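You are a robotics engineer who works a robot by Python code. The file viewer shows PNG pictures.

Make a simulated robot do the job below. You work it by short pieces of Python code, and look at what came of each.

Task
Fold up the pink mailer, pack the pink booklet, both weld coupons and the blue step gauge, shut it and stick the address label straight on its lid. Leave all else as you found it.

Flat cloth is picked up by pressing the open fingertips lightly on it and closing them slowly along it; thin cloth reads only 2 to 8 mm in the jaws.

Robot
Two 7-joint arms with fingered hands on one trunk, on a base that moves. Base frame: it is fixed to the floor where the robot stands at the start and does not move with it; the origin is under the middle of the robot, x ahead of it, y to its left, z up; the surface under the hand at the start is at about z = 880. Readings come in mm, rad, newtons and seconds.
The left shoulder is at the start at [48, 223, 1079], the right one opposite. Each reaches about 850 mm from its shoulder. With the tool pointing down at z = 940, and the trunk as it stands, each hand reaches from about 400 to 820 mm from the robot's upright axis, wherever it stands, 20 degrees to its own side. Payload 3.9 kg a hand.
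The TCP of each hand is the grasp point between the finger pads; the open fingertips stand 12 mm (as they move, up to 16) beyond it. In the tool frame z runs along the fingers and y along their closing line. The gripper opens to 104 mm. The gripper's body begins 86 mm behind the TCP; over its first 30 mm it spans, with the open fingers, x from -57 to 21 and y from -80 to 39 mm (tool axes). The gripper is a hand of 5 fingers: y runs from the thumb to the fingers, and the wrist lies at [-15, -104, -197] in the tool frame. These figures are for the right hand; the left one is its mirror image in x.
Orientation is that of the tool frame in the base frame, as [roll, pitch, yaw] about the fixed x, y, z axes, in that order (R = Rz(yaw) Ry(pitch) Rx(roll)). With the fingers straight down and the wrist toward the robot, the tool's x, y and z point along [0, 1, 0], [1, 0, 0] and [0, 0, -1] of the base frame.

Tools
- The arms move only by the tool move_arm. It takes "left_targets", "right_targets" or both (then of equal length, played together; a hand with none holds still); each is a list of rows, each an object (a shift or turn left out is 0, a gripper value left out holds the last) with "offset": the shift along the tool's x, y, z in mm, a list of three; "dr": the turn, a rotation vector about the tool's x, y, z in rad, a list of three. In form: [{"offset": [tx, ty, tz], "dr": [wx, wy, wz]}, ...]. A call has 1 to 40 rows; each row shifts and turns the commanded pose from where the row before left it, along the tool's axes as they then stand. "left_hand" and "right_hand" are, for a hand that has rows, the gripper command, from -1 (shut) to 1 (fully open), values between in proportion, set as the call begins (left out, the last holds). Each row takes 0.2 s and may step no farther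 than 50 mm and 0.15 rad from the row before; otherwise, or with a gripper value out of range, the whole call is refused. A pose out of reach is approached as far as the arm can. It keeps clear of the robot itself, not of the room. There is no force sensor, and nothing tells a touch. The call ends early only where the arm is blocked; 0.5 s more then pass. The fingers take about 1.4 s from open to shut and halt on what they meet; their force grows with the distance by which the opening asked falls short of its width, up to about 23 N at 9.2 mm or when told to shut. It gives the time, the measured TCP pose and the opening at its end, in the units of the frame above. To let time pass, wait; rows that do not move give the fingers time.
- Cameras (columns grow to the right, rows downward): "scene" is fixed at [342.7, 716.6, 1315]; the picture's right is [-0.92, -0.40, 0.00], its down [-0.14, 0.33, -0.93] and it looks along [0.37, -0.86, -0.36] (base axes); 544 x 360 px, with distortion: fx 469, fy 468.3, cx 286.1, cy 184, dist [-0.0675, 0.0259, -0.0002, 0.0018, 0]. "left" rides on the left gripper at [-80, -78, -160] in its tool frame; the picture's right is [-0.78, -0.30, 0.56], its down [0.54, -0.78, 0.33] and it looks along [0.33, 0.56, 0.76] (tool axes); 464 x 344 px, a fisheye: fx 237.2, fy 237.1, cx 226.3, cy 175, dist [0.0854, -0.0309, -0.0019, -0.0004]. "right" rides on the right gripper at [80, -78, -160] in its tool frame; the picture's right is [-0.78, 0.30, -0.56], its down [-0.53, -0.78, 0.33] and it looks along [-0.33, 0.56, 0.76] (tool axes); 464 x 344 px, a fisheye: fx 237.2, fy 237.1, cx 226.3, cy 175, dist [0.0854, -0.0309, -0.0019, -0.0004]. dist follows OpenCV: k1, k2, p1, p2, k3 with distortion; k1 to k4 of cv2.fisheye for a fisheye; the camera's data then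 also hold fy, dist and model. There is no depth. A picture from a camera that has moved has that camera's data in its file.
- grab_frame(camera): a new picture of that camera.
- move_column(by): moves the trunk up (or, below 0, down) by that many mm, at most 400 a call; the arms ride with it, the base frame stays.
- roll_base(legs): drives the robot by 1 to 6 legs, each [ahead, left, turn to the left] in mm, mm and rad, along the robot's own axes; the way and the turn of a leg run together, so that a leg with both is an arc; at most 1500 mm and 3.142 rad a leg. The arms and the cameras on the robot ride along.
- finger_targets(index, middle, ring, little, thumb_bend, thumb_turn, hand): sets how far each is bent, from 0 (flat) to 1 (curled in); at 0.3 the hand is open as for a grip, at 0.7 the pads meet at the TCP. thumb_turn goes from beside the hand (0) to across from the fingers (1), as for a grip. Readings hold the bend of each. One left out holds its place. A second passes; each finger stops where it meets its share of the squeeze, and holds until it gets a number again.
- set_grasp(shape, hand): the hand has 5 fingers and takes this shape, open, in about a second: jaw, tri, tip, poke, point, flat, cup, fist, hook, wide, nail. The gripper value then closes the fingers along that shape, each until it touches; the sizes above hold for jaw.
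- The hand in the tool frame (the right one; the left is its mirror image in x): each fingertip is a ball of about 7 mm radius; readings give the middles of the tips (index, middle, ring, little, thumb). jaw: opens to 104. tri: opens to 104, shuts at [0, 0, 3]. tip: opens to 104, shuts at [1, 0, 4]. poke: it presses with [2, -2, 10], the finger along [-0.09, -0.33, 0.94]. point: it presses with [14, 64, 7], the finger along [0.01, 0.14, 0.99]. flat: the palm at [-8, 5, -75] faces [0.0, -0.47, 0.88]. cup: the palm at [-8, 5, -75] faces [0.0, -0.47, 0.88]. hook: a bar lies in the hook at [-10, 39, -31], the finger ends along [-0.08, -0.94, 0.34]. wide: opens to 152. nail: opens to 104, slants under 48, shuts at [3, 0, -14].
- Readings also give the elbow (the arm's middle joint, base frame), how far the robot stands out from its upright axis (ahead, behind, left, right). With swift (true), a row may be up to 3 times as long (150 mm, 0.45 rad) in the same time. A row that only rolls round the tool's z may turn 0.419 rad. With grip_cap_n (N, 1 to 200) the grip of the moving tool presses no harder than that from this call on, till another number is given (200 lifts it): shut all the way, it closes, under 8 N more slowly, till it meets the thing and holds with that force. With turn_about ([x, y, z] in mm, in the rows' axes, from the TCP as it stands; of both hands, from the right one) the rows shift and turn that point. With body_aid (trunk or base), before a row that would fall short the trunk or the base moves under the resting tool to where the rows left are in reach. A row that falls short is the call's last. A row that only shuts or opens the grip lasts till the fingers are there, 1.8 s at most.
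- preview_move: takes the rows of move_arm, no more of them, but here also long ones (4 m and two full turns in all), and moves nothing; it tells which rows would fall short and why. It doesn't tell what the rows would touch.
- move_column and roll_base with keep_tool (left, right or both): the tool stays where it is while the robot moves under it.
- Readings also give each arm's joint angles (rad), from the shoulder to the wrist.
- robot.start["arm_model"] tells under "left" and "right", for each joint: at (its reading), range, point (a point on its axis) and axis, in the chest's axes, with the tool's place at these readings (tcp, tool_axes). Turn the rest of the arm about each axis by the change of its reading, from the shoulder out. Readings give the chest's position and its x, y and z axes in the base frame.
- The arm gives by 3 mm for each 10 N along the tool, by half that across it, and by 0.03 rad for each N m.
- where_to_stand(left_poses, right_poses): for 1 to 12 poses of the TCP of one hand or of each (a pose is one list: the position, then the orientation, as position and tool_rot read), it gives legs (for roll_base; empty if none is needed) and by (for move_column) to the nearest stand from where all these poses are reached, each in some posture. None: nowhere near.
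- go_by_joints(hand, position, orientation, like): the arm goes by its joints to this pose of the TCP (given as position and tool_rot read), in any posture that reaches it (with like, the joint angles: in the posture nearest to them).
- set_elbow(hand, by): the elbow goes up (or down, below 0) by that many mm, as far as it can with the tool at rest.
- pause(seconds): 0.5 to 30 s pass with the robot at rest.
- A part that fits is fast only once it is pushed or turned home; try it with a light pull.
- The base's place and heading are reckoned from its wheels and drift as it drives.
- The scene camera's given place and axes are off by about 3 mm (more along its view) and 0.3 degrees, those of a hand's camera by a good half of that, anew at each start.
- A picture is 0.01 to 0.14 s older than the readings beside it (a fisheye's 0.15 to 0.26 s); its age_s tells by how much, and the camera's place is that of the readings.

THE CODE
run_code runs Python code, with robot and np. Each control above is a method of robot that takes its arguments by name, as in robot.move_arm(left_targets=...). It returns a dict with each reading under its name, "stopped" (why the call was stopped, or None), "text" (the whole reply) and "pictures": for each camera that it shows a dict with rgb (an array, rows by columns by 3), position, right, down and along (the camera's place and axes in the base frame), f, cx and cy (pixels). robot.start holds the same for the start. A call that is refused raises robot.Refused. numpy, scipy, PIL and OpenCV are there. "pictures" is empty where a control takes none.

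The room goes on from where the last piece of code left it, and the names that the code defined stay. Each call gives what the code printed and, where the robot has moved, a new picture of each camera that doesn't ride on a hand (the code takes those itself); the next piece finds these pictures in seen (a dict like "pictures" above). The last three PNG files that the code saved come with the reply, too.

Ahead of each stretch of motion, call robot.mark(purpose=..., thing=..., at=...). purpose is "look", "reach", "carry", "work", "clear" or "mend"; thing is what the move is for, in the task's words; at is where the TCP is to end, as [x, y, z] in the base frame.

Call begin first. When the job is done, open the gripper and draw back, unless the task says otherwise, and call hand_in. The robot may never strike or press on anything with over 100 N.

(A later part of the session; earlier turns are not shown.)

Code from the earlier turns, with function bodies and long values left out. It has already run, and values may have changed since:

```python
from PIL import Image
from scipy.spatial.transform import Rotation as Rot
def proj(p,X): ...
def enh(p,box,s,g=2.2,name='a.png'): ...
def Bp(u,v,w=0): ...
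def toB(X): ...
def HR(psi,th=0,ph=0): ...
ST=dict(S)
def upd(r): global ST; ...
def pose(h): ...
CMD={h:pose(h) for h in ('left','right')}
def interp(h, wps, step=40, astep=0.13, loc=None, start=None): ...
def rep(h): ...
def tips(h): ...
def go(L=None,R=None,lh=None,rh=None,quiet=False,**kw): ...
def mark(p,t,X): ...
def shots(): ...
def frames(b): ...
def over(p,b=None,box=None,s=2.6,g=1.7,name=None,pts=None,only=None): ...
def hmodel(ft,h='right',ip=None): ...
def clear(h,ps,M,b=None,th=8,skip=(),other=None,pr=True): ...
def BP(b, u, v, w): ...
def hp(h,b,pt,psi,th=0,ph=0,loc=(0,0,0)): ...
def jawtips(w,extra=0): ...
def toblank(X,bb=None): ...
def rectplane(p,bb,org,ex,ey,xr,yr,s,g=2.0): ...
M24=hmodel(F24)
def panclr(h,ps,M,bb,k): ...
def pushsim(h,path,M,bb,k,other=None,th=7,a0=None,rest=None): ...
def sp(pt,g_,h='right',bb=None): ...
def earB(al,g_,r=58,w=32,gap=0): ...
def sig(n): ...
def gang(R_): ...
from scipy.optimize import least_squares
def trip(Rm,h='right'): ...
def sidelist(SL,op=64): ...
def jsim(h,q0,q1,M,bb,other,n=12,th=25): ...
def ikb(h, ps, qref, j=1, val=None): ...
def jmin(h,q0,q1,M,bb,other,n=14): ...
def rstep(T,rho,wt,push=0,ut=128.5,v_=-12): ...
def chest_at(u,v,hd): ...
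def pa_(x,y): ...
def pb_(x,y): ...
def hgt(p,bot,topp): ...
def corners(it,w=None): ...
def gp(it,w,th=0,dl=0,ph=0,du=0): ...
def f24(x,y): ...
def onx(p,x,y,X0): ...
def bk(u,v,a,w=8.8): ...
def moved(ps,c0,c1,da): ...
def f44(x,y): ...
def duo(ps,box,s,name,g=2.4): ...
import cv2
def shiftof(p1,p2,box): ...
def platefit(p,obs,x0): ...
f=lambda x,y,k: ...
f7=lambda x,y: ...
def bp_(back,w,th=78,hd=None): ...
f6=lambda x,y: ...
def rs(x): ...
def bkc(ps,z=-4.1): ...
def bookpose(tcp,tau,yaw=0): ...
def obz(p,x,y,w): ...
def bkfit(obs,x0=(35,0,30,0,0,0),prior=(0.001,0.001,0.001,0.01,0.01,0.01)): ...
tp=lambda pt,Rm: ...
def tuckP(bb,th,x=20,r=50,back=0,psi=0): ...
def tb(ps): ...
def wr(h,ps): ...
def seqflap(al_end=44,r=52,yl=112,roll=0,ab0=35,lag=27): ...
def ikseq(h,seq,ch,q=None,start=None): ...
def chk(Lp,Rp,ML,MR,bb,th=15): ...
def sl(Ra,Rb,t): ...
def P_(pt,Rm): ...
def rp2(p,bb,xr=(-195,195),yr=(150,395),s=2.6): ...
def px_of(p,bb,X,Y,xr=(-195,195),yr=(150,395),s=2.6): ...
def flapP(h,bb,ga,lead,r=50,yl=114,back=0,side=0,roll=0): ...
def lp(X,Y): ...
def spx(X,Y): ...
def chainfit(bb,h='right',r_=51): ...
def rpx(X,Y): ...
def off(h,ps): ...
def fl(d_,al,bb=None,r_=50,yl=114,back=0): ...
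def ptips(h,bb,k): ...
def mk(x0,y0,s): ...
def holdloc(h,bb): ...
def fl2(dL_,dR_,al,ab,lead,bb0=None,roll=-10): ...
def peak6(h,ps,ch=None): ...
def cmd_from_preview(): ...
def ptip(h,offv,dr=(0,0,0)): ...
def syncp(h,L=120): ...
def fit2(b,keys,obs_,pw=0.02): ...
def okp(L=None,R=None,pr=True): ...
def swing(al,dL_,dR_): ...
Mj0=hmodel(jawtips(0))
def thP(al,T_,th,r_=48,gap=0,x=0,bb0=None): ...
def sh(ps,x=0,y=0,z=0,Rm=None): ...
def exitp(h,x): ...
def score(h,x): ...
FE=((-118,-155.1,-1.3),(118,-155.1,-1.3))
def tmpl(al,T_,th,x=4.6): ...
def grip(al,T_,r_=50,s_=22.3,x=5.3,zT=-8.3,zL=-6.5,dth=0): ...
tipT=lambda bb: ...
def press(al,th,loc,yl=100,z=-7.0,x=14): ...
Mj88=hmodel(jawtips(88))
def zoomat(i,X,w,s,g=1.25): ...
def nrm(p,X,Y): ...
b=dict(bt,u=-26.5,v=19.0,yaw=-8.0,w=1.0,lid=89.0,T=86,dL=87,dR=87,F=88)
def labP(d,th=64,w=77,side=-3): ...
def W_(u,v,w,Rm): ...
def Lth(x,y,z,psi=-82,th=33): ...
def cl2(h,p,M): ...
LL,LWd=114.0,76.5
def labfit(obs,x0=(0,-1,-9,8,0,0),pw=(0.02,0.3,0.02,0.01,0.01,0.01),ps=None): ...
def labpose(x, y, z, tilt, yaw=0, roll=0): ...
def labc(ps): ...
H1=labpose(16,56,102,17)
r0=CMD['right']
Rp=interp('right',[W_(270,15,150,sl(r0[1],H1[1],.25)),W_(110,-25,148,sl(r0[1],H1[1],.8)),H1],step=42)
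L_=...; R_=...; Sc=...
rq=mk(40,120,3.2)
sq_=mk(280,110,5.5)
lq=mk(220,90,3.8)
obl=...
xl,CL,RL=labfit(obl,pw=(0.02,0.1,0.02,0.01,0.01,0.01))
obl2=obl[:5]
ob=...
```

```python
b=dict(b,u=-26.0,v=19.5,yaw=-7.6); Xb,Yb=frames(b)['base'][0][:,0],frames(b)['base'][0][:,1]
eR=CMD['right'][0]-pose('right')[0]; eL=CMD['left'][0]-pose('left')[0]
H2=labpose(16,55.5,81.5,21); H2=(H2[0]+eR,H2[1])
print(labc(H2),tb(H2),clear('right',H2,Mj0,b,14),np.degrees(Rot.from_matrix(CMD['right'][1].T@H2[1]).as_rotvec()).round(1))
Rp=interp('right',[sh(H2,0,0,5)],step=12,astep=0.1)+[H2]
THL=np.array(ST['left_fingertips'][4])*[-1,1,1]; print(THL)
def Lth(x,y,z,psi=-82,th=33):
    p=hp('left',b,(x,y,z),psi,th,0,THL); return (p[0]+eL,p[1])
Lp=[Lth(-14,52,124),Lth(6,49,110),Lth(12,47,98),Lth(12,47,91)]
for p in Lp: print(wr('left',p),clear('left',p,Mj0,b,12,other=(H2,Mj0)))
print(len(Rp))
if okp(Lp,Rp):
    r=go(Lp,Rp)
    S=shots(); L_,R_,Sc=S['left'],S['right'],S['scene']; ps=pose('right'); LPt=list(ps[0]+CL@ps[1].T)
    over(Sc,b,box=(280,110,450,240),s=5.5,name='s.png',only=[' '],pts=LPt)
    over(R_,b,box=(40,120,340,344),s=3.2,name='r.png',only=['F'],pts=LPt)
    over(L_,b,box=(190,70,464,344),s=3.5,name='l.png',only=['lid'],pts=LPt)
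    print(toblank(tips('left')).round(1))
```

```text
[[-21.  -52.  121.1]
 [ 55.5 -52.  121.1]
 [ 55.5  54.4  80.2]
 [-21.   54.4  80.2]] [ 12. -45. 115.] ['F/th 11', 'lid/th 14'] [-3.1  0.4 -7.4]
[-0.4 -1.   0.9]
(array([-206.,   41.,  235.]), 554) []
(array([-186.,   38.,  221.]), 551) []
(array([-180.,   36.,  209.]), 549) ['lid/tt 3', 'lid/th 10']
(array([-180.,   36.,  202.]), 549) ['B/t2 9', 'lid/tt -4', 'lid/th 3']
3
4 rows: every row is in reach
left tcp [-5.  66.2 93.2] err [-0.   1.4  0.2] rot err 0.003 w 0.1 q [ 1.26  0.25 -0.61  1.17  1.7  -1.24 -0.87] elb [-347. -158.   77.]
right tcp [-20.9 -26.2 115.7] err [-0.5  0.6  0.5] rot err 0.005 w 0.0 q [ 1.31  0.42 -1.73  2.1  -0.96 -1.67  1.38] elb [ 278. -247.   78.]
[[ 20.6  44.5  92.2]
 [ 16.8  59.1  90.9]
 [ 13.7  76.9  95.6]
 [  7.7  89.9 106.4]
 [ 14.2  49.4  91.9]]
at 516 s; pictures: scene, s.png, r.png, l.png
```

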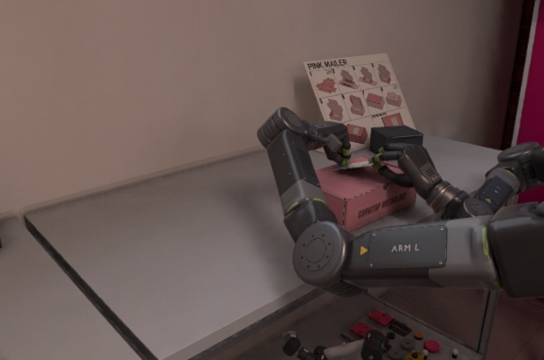

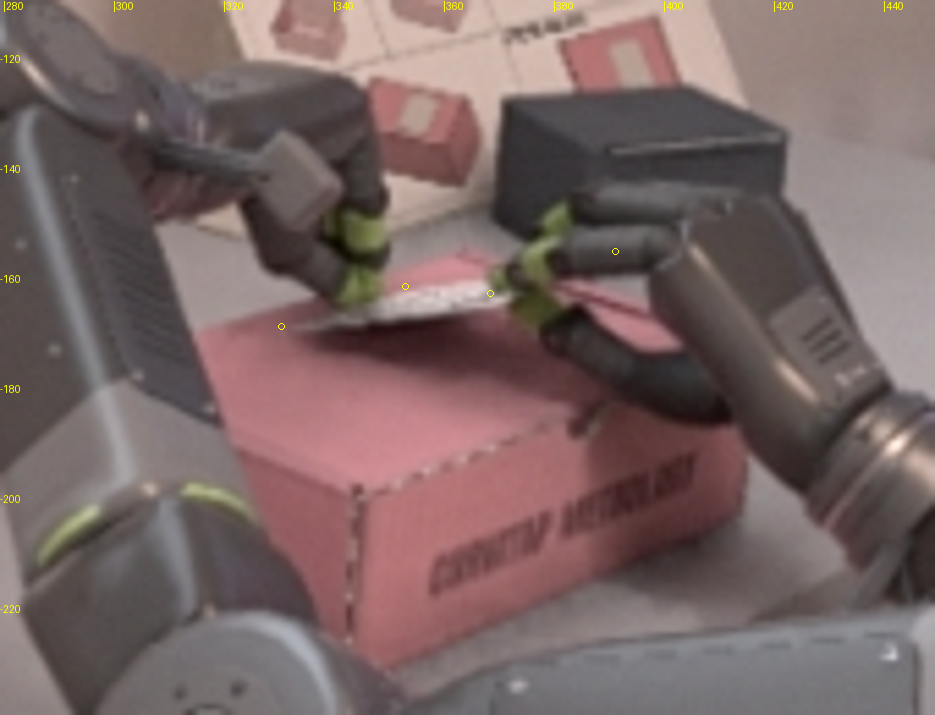

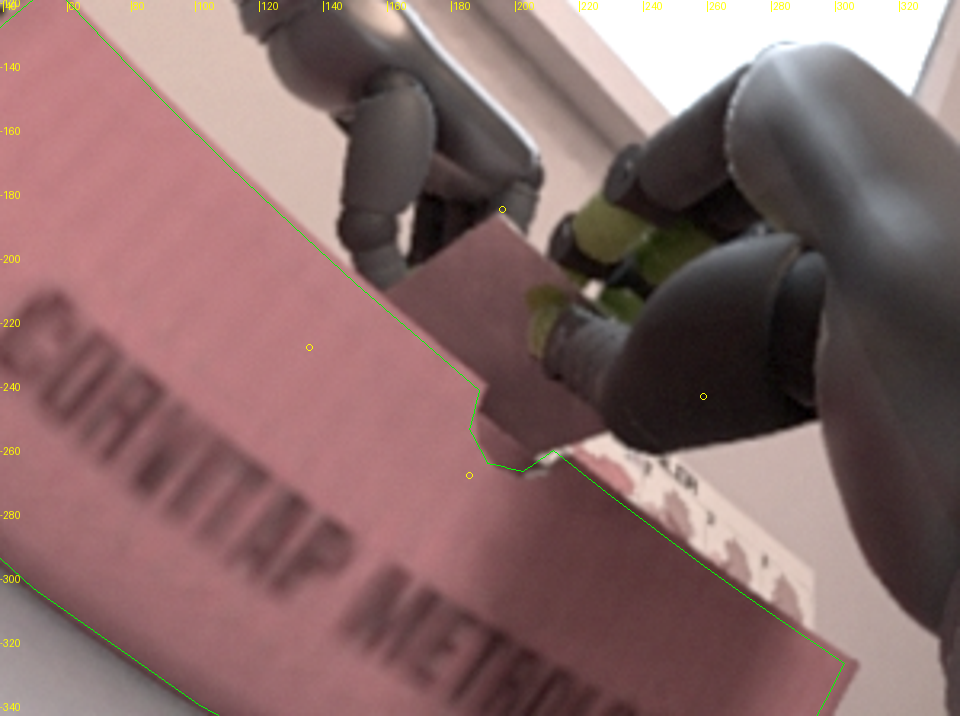

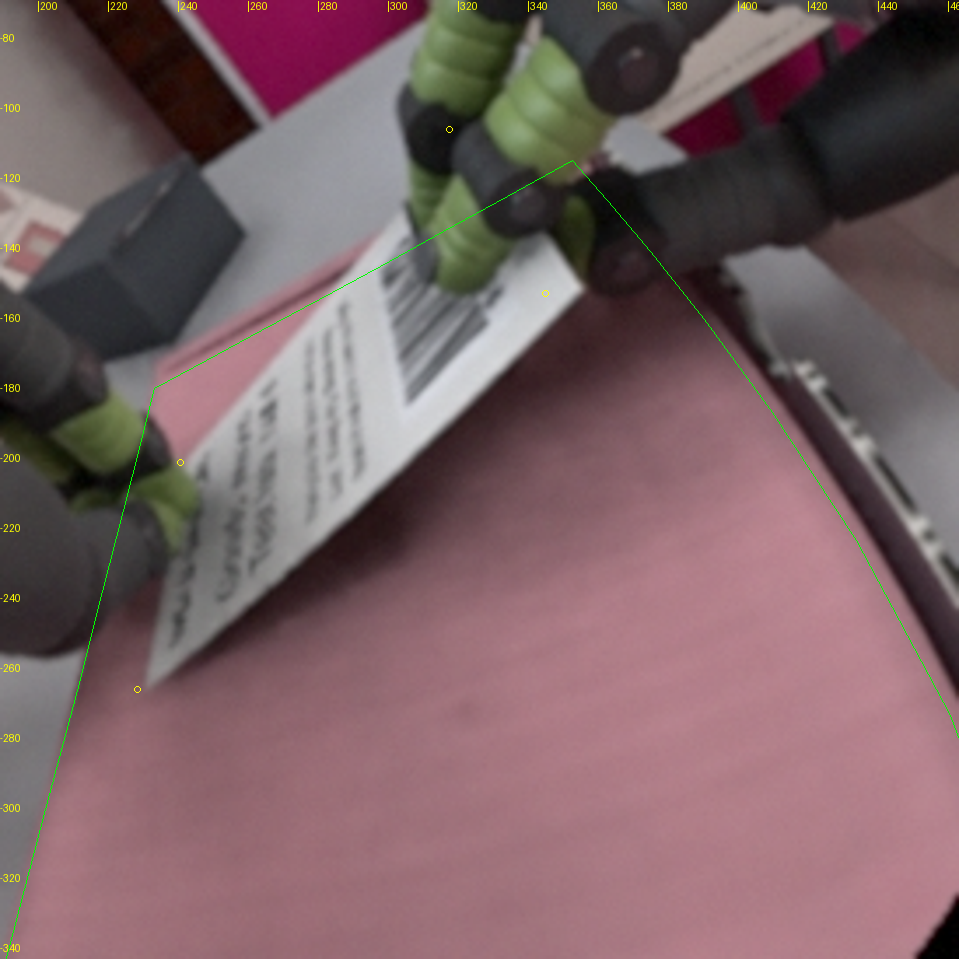

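```python
lq=mk(190,70,3.5); rq=mk(40,120,3.2); sq_=mk(280,110,5.5)
obl=[(R_,0,None,*rq(501,211)),(R_,0,3,*rq(400,281)),(R_,1,2,*rq(590,437)),(R_,0,1,*rq(560,268)),(L_,0,None,*lq(585,287)),(L_,3,None,*lq(146,688)),(L_,2,3,*lq(163,585)),(L_,1,2,*lq(200,453)),(L_,1,2,*lq(395,213)),(Sc,3,None,*sq_(285,330))]
for LL in (114,118,122):
    xl2,CL2,RL2=labfit(obl,x0=tuple(xl),pw=(0.02,0.1,0.02,0.01,0.01,0.01)); print(LL,toblank(toB(pose('right')[0]+CL2@pose('right')[1].T)).round(1).tolist())
LL=114
def rect_top(p,z,xr=(-130,130),yr=(-95,95),s=3.7,g=1.5):
    return rectplane(p,b,(0,0,z-b['w']),(1,0,0),(0,1,0),xr,yr,s)
```

```text
[ -5.8   1.2 -11.4  11.7   3.1  10.8] [ 1.1 -0.1 -0.2  0.4  0.9 -0.4  0.8  0.3  0.7  0.6 -1.7  1.1 -0.1 -0.5]
[[-55.4 -33.5 119.5]
 [ 20.6 -42.4 119.6]
 [ 33.1  64.4  81.5]
 [-42.9  73.2  81.5]]
114 [[-22.2, -56.4, 119.5], [54.3, -55.1, 119.6], [52.6, 52.3, 81.5], [-23.9, 51.0, 81.5]]
[ -5.6   1.8 -12.3  12.4   1.8  10.2] [ 0.8 -0.5  0.9  1.1  1.5 -0.1  0.9 -0.2  1.2  0.3 -1.5  0.8 -0.4  0.1]
[[-55.8 -33.5 119.6]
 [ 20.  -43.9 120.7]
 [ 35.6  65.7  79.9]
 [-40.1  76.1  78.7]]
118 [[-22.5, -56.5, 119.6], [54.0, -56.8, 120.7], [55.0, 53.9, 79.9], [-21.5, 54.2, 78.7]]
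[ -5.3   2.3 -13.2  13.1   0.7   9.6] [ 0.6 -0.8  1.8  1.8  2.1  0.2  1.2 -0.6  1.6  0.1 -1.4  0.5 -0.7  0.7]
[[-56.2 -33.5 119.6]
 [ 19.4 -45.3 121.8]
 [ 38.2  67.1  78.2]
 [-37.4  78.8  76. ]]
122 [[-22.9, -56.5, 119.6], [53.6, -58.2, 121.8], [57.3, 55.6, 78.2], [-19.1, 57.3, 76.0]]
at 516 s; pictures: none, as the robot has not moved
```

```python
l0,r0=CMD['left'],CMD['right']
mark('work','address label',sh(l0,0,-1,-5)[0])
r=go([sh(l0,0,-1.5,-2.5),sh(l0,0,-2,-4.5)],None)
print(toblank(tips('left')).round(1))
Rp=[sh(r0,0,0,3),sh(r0,0,-5,6),sh(r0,0,-14,7),sh(r0,0,-26,9),sh(r0,0,-40,14)]
for p in Rp: print(wr('right',p)[1],clear('right',p,M24,b,12))
if okp(None,Rp):
    mark('clear','address label',Rp[-1][0])
    r=go(None,Rp,rh=24/52-1)
    S=shots(); L_,R_,Sc=S['left'],S['right'],S['scene']; rep('left')
    enh(Sc,(280,110,450,240),5.5,1.6,'s.png')
    over(L_,b,box=(190,70,464,344),s=3.5,name='l.png',only=['lid'])
    rectplane(L_,b,(0,0,80),(1,0,0),(0,1,0),(-125,125),(-95,95),3.7,1.4).save('t.png')
```

```text
left tcp [-7.6 63.7 92.1] err [-2.3  0.9  3.6] rot err 0.007 w 0.1 q [ 1.25  0.26 -0.61  1.18  1.7  -1.24 -0.87] elb [-349. -160.   73.]
[[ 19.2  41.5  91.4]
 [ 15.6  57.6  90.7]
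 [ 11.4  74.1  94.5]
 [  5.4  87.1 105.4]
 [ 12.3  47.3  91.8]]
348 ['F/th 8', 'lid/th 9', 'lid/tt 11', 'T/th 10']
343 ['F/th 11']
336 []
327 []
315 []
5 rows: every row is in reach
right tcp [-24.8 -64.8 129.5] err [0.9 1.7 0.3] rot err 0.004 w 25.6 q [ 1.26  0.41 -1.7   2.23 -1.01 -1.73  1.24] elb [ 275. -253.   64.]
left tcp [-6.2 63.5 89.9] err [-0.9  0.7  1.4] rot err 0.004 w 0.1 q [ 1.25  0.26 -0.61  1.18  1.7  -1.24 -0.87] elb [-349. -158.   74.]
at 518 s; pictures: scene, s.png, l.png, t.png
```

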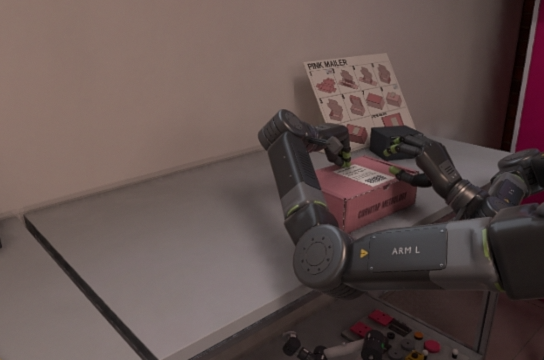

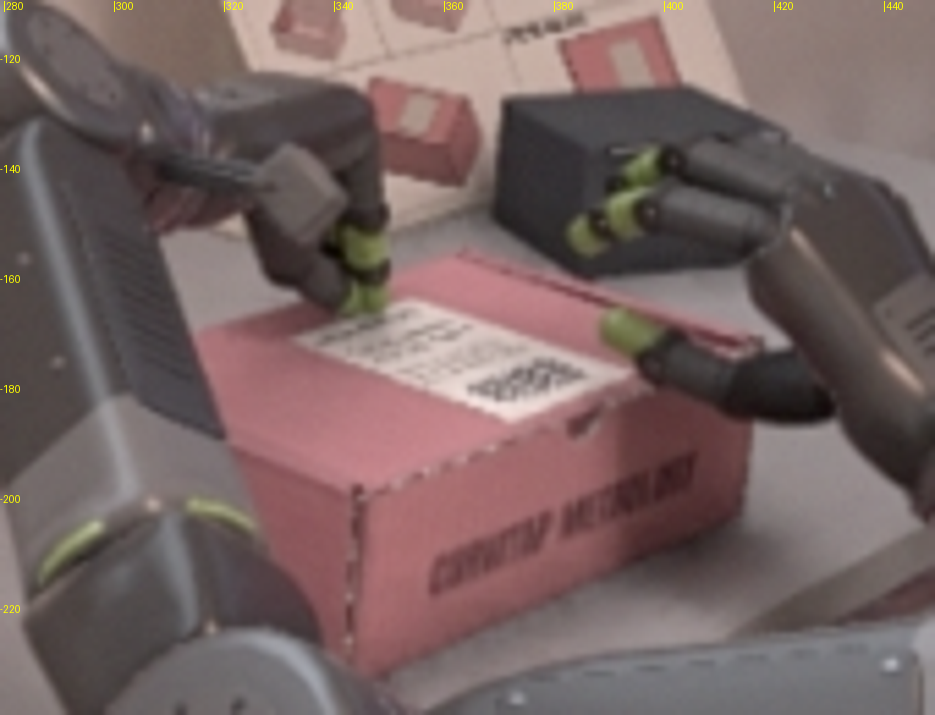

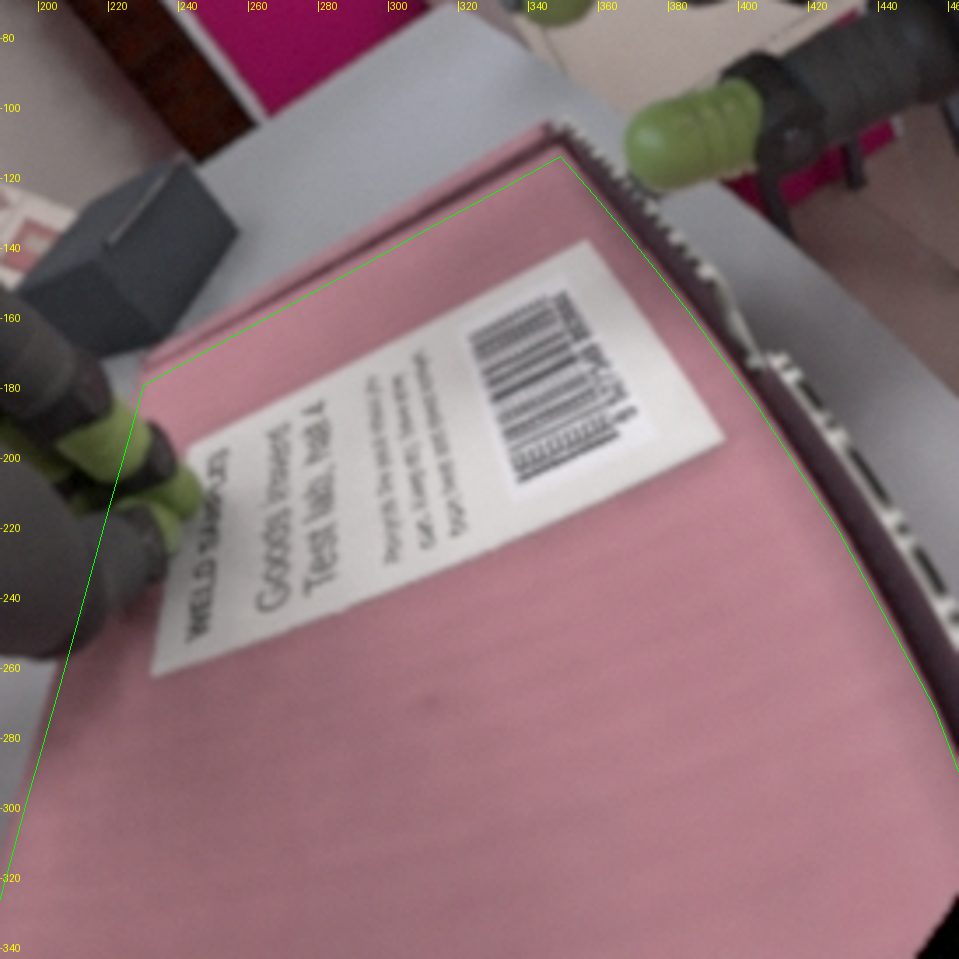

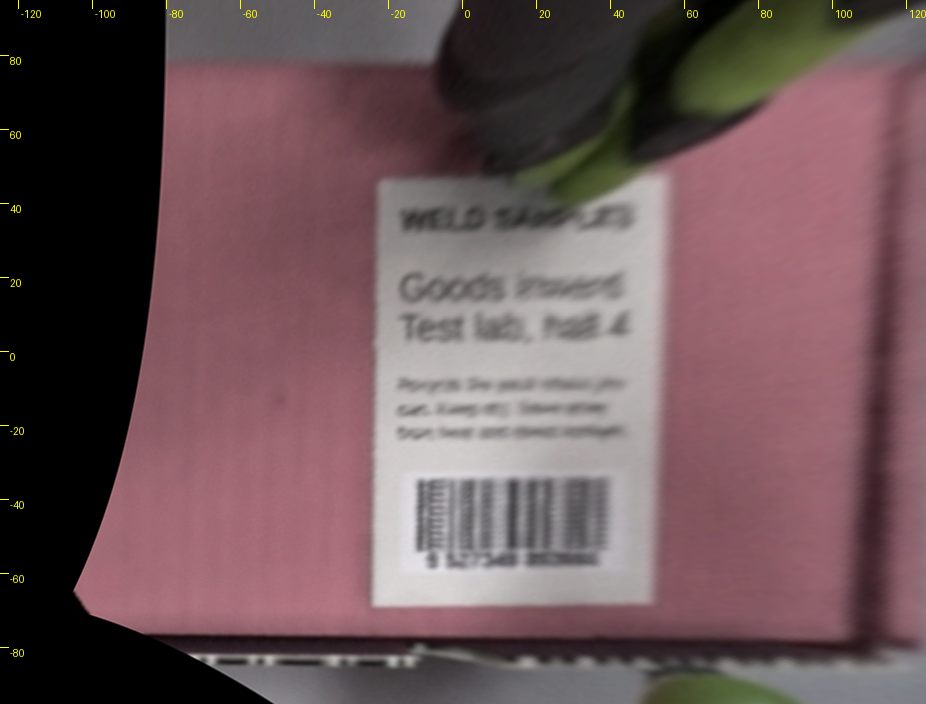

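```python
eL=np.zeros(3); t=toblank(tips('left')); print(t.round(1)); rep('left')
THL=np.array(ST['left_fingertips'][4])*[-1,1,1]
zs=lambda y: np.interp(y,[-60,-32,47],[84.5,86,90])
l0,r0=CMD['left'],CMD['right']
Lp=[sh(l0,0,0,8),Lth(12,20,97),Lth(12,-10,94),Lth(12,-14,zs(-14)),Lth(12,-14,zs(-14)-4),Lth(12,-14,zs(-14)-5),Lth(12,-10,zs(-10)-5),Lth(12,-5,zs(-5)-5)]
REST=(Bp(*BP(b,190,-75,190)),HR(b['yaw']+10,40))
Rp=interp('right',[sh(r0,25,-3,32,sl(r0[1],REST[1],.2)),REST],step=32)
print([wr('right',p)[1] for p in Rp]); chk(Lp,Rp,Mj0,Mj88,b,14)
if okp(Lp,Rp):
    mark('work','address label',Lp[-1][0])
    r=go(Lp,Rp,rh=1)
    S=shots(); L_,R_,Sc=S['left'],S['right'],S['scene']; print(toblank(tips('left')).round(1))
    enh(Sc,(280,110,450,240),5.5,1.6,'s.png')
    rectplane(L_,b,(0,0,80),(1,0,0),(0,1,0),(-125,125),(-95,95),3.7,1.4).save('t.png')
    rectplane(R_,b,(0,0,80),(1,0,0),(0,1,0),(-125,125),(-95,95),3.7,1.2).save('r.png')
```

```text
[[ 19.2  40.2  88.4]
 [ 17.8  58.2  88. ]
 [ 12.9  74.1  92.3]
 [  5.8  87.2 102.9]
 [ 13.2  48.1  88.5]]
left tcp [-6.2 63.5 89.9] err [-0.9  0.7  1.4] rot err 0.004 w 0.1 q [ 1.25  0.26 -0.61  1.18  1.7  -1.24 -0.87] elb [-349. -158.   74.]
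[290, 268, 241, 224, 219, 226, 245]
0 [15. 46. 96.] ['B/t2 13', 'lid/tt -0', 'lid/th 6'] | [ 24. -87. 145.] ['F/tt 11']
1 [13. 18. 98.] ['lid/tt 2', 'lid/th 9'] | [ 37. -88. 161.] []
2 [ 13. -12.  95.] ['lid/tt 0', 'lid/th 7'] | [ 67. -86. 167.] []
3 [ 13. -16.  88.] ['lid/tt -7', 'lid/th -0'] | [ 98. -83. 173.] []
4 [ 13. -16.  84.] ['lid/tt -9', 'lid/th -4'] | [129. -80. 178.] []
5 [ 13. -16.  83.] ['lid/tt -8', 'lid/th -5'] | [159. -78. 184.] []
6 [ 13. -12.  83.] ['lid/tt -8', 'lid/th -5'] | [190. -75. 190.] []
7 [13. -7. 84.] ['lid/tt -8', 'lid/th -5'] | [190. -75. 190.] []
8 rows: right hand would fall short: row 4, 5, 6, 7 (row 4: joint 4 at its end (1 is at the shoulder); short by 21.0 mm and 0.087 rad; another posture of the arm reaches the last pose; with body_aid the robot looks for a place from which the rows are in reach)
at 518 s; pictures: scene
```

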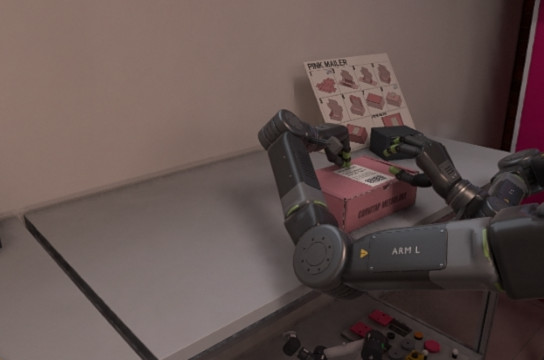

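```python
zs=lambda y: np.interp(y,[-60,-32,47],[83.5,85,89])
Lp=[sh(l0,0,0,9),Lth(12,20,98),Lth(12,-10,95),Lth(12,-14,zs(-14)+1),Lth(12,-14,zs(-14)-3),Lth(12,-14,zs(-14)-4.5),Lth(12,-10,zs(-10)-4.5),Lth(12,-5,zs(-5)-4.5)]
REST=(Bp(*BP(b,200,-25,215)),HR(b['yaw']+5,38))
Rp=interp('right',[sh(r0,18,0,52,sl(r0[1],REST[1],.28)),P_((110,-50,215),sl(r0[1],REST[1],.68)),REST],step=40)
print([wr('right',p)[1] for p in Rp]); chk(Lp,Rp,Mj0,Mj88,b,25)
if okp(Lp,Rp):
    mark('work','address label',Lp[-1][0])
    r=go(Lp,Rp,rh=1)
    S=shots(); L_,R_,Sc=S['left'],S['right'],S['scene']; print(toblank(tips('left')).round(1))
    enh(Sc,(280,110,450,240),5.5,1.6,'s.png')
    rectplane(L_,b,(0,0,80),(1,0,0),(0,1,0),(-125,125),(-95,95),3.7,1.4).save('t.png')
    rectplane(R_,b,(0,0,80),(1,0,0),(0,1,0),(-125,125),(-95,95),3.7,1.2).save('r.png')
```

```text
[287, 267, 255, 253, 261, 269, 283, 302]
0 [15. 46. 97.] ['B/t2 14', 'B/t1 17', 'lid/tt 1', 'lid/th 7'] | [ 21. -85. 155.] ['F/tt 20', 'lid/tt 23', 'T/tt 24']
1 [13. 18. 99.] ['lid/tt 3', 'lid/th 10'] | [ 30. -85. 181.] []
2 [ 13. -12.  96.] ['lid/tt 1', 'lid/th 8'] | [ 56. -73. 192.] []
3 [ 13. -16.  88.] ['lid/tt -7', 'lid/th -0'] | [ 83. -62. 204.] []
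4 [ 13. -16.  84.] ['lid/tt -9', 'lid/th -4'] | [110. -50. 215.] []
5 [ 13. -16.  83.] ['lid/tt -7', 'lid/th -6'] | [140. -42. 215.] []
6 [ 13. -12.  83.] ['lid/tt -7', 'lid/th -6'] | [170. -33. 215.] []
7 [13. -7. 83.] ['lid/tt -8', 'lid/th -6'] | [200. -25. 215.] []
8 rows: every row is in reach
left tcp [-14.1   9.   89.2] err [ 0.3 -2.1  5.9] rot err 0.006 w 0.1 q [ 1.14  0.36 -0.62  1.48  1.68 -1.18 -0.71] elb [-386. -176.   46.]
right tcp [168.7 -30.5 215.6] err [-0.2  1.3  0.6] rot err 0.005 w 100.1 q [ 1.42  0.95 -0.8   2.28  0.62 -1.44  0.99] elb [ 412. -348.  154.]
[[ 17.9 -15.1  86.3]
 [ 17.1   3.1  87.4]
 [  9.4  18.9  88.5]
 [  0.8  32.1  99.9]
 [ 12.3  -7.5  88.4]]
at 521 s; pictures: scene, s.png, t.png, r.png
```

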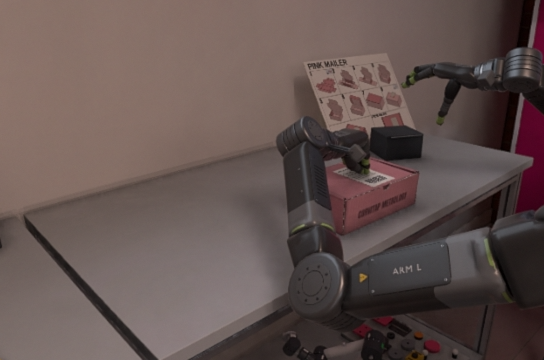

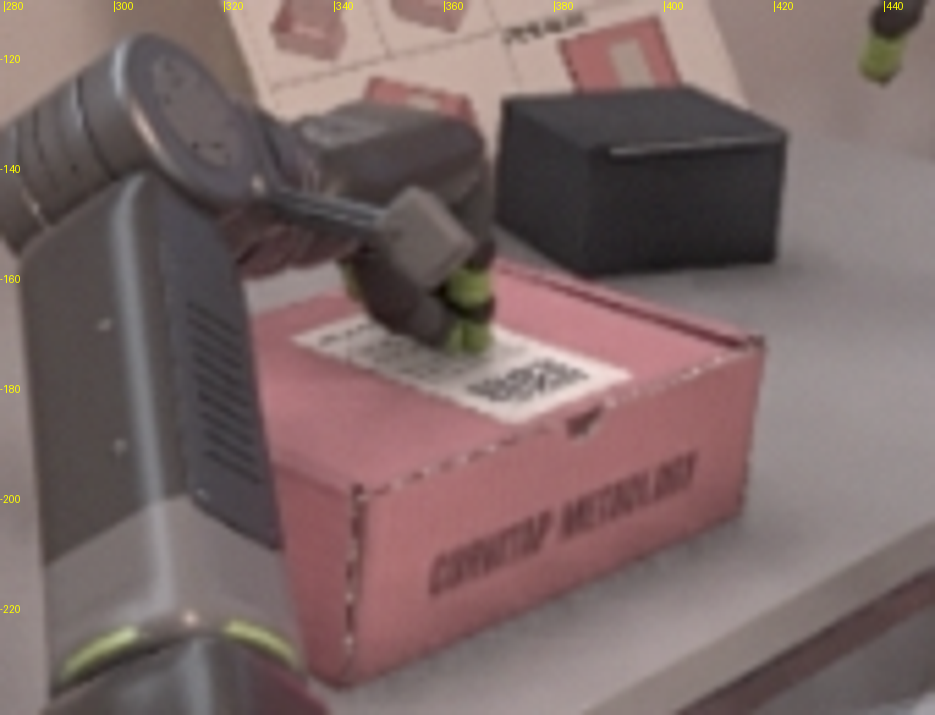

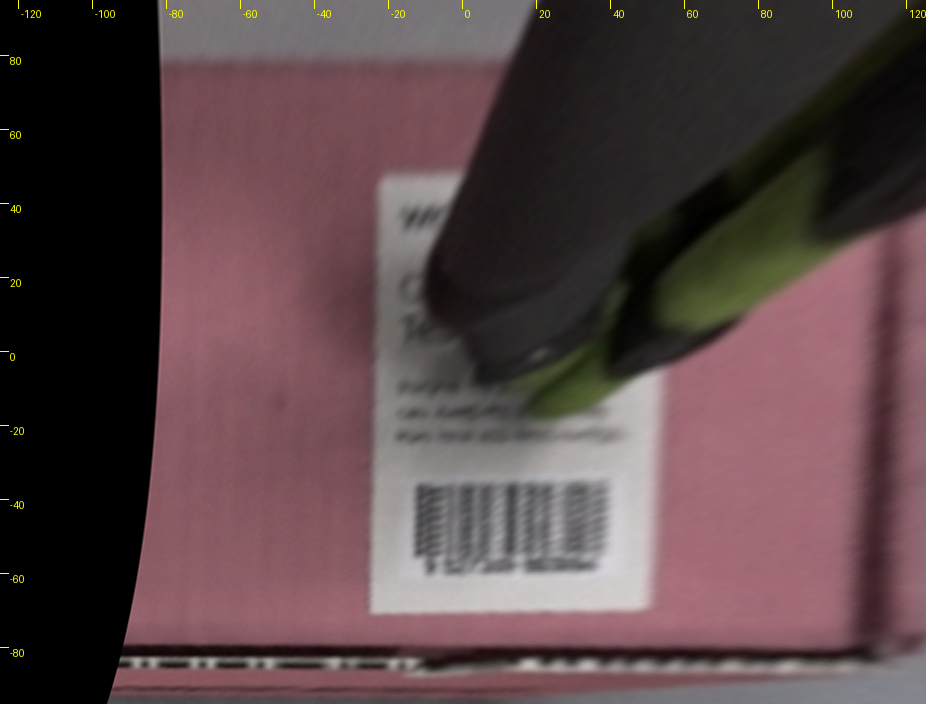

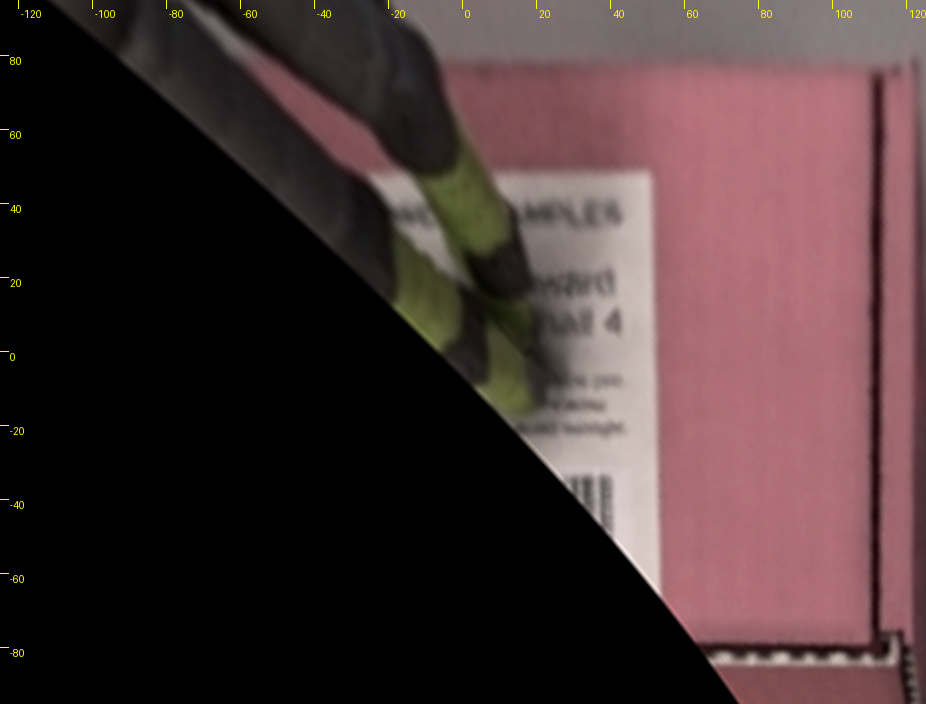

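```python
zz=lambda y: np.interp(y,[-60,-7,47],[83.3,85.3,87.0])
Lp=interp('left',[Lth(x,y,zz(y)) for x,y in [(-9,22),(-9,-48),(35,-48),(35,24)]],step=19)
RESTL=(Bp(*BP(b,-205,-20,210)),HR(b['yaw']-35,35)); e=Lp[-1]
Lq=interp('left',[sh(e,-2,0,18),sh(e,-25,-4,60)],step=25,start=e); Lq2=interp('left',[RESTL],step=42,start=Lq[-1])
MjO=hmodel(jawtips(104))
for p in Lq2: print(tb(p),wr('left',p)[1],clear('left',p,MjO,b,20))
if okp(Lp+Lq+Lq2,None):
    mark('work','address label',e[0]); r=go(Lp,None); print(toblank(tips('left')).round(1))
    mark('clear','address label',RESTL[0]); r=go(Lq,None); Sa=shots(); r=go(Lq2,None,lh=1)
    S=shots(); L_,R_,Sc=S['left'],S['right'],S['scene']
    enh(Sc,(270,90,440,250),5.5,1.6,'s.png')
    rectplane(Sa['left'],b,(0,0,80),(1,0,0),(0,1,0),(-135,135),(-100,100),3.5,1.4).save('t.png')
    enh(L_,(164,100,464,344),3.2,1.7,'l.png')
```

```text
[-20.  13. 157.] 497 []
[-51.   7. 165.] 470 []
[-82.   2. 174.] 446 []
[-113.   -4.  183.] 425 []
[-143.   -9.  192.] 406 []
[-174.  -15.  201.] 389 []
[-205.  -20.  210.] 375 []
23 rows: every row is in reach
left tcp [12.7 34.1 88.8] err [ 0.5 -2.6  1.1] rot err 0.004 w 0.1 q [ 1.21  0.26 -0.63  1.32  1.66 -1.19 -0.77] elb [-351. -163.   57.]
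[[ 40.5  13.5  85.5]
 [ 40.4  31.2  86.4]
 [ 32.6  47.4  88.1]
 [ 24.8  60.8 100. ]
 [ 35.   22.6  88.6]]
left tcp [-13.7  36.3 148.9] err [-0.6  0.2  1.2] rot err 0.004 w 0.1 q [ 1.31  0.3  -0.61  1.33  1.7  -1.26 -0.69] elb [-362. -157.   90.]
left tcp [-231.3   26.1  210. ] err [ 0.5 -0.7  0. ] rot err 0.002 w 100.3 q [ 1.13  0.92 -0.39  2.01  1.26 -1.1   0.19] elb [-547. -250.  106.]
at 528 s; pictures: scene, s.png, t.png, l.png
```

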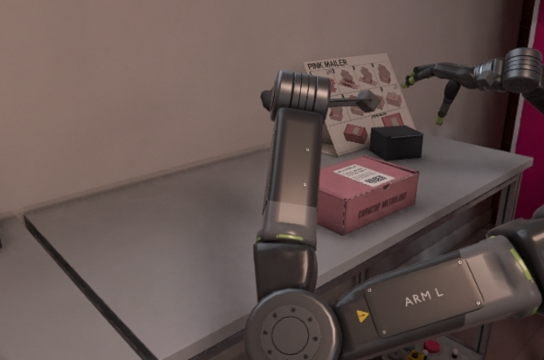

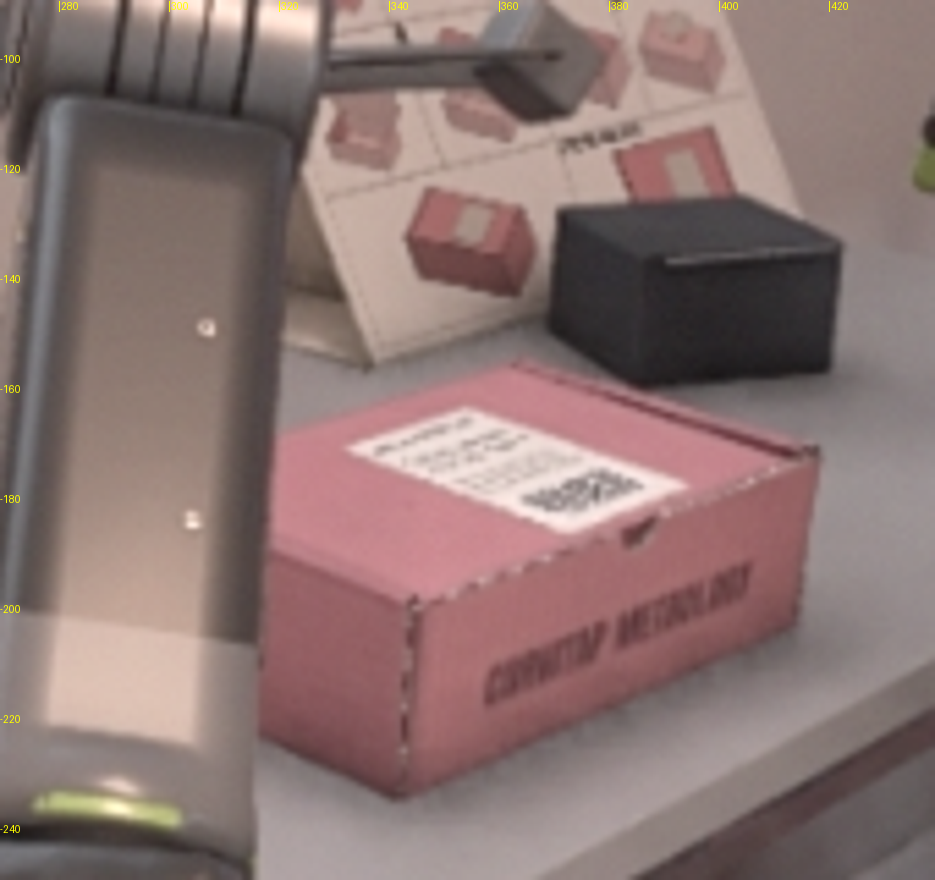

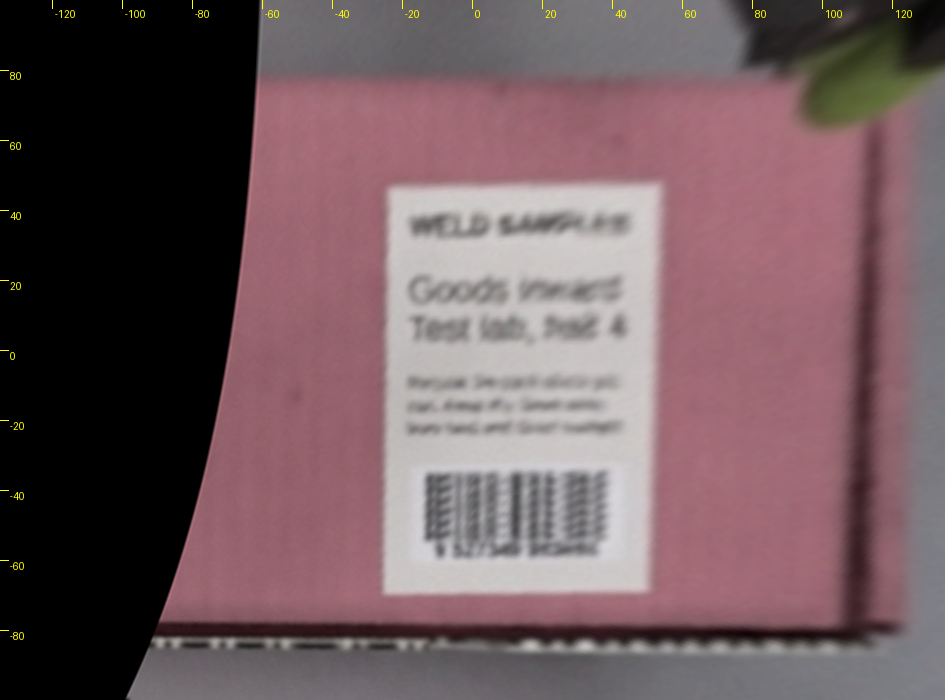

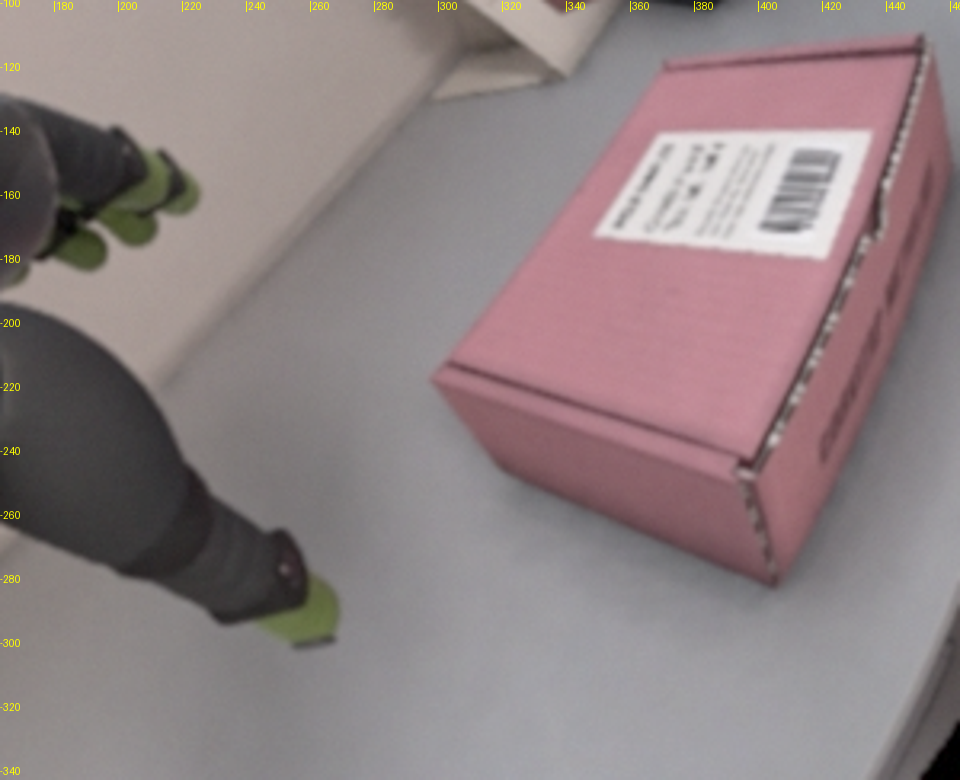

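```python
S0=S; r=upd(robot.pause(seconds=6)); S=shots()
a=S0['left']['rgb'].astype(float); c=S['left']['rgb'].astype(float)
d=np.abs(cv2.GaussianBlur(a,(5,5),0)-cv2.GaussianBlur(c,(5,5),0))[100:290,295:464]; print('change over the box',d.mean().round(1),d.max().round(1))
st=robot.start['pictures']['scene']['rgb']
im=Image.new('RGB',(1088,1440)); 
for i,x in enumerate((st,S['scene']['rgb'])): im.paste(Image.fromarray(np.clip(x*1.5,0,255).astype(np.uint8)).resize((1088,720),Image.BICUBIC),(0,720*i))
im.save('cmp.png'); enh(S['left'],(280,100,464,300),4.8,1.7,'l.png')
print(ST['left_width'],ST['right_width'])
```

```text
change over the box 8.6 37.7
100.3 100.1
at 534 s; pictures: scene, cmp.png, l.png
```

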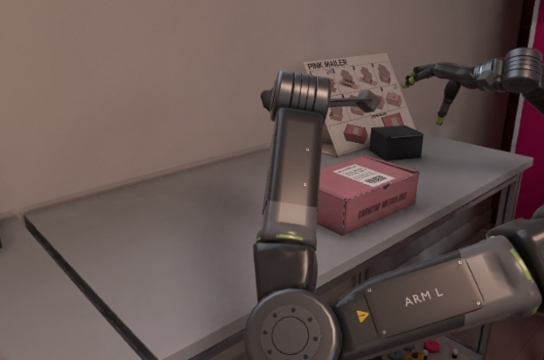

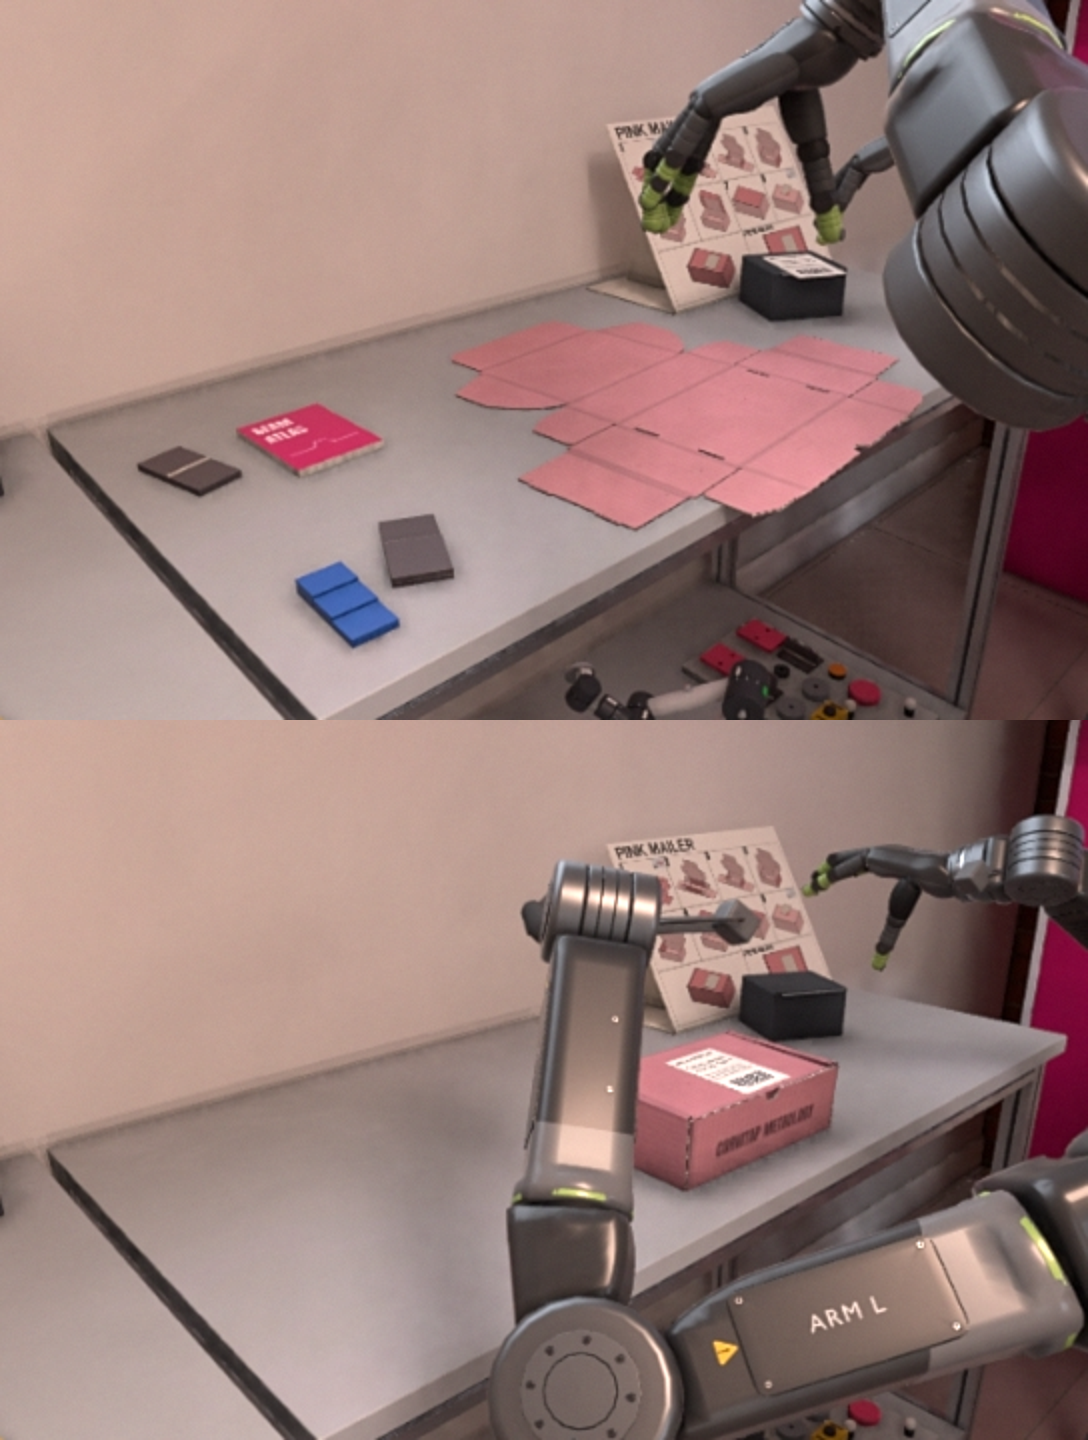

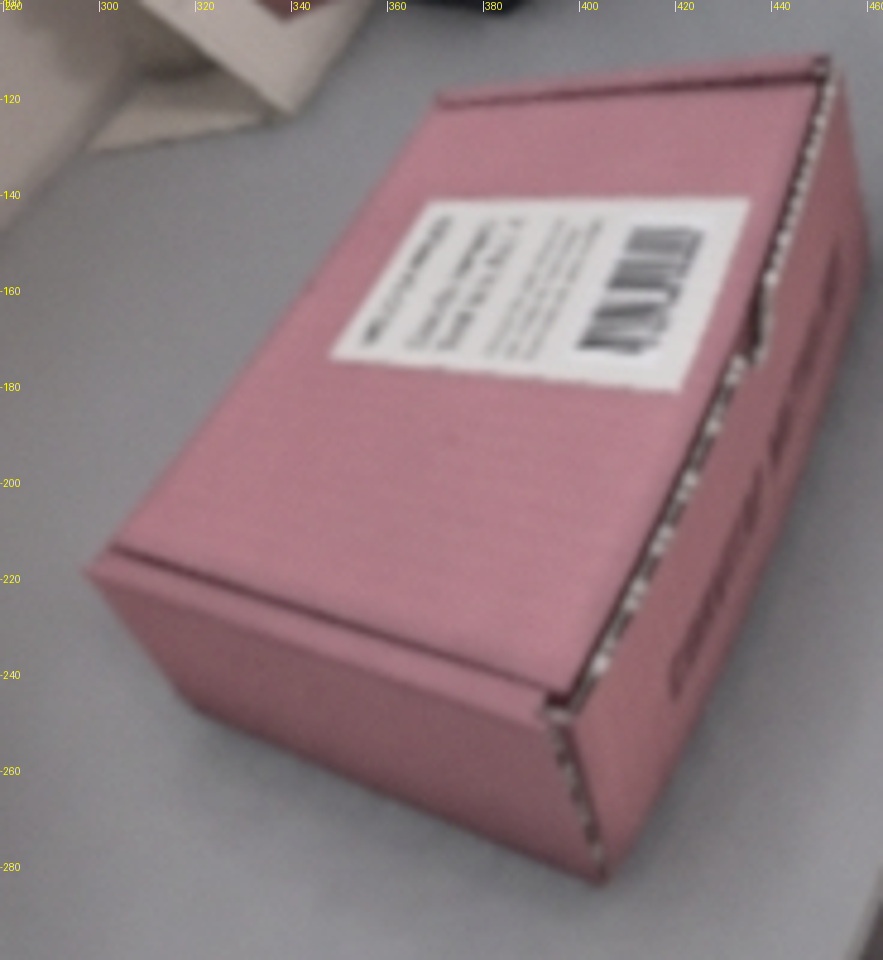

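Request:
hand_in()

```text
Handed in.
```

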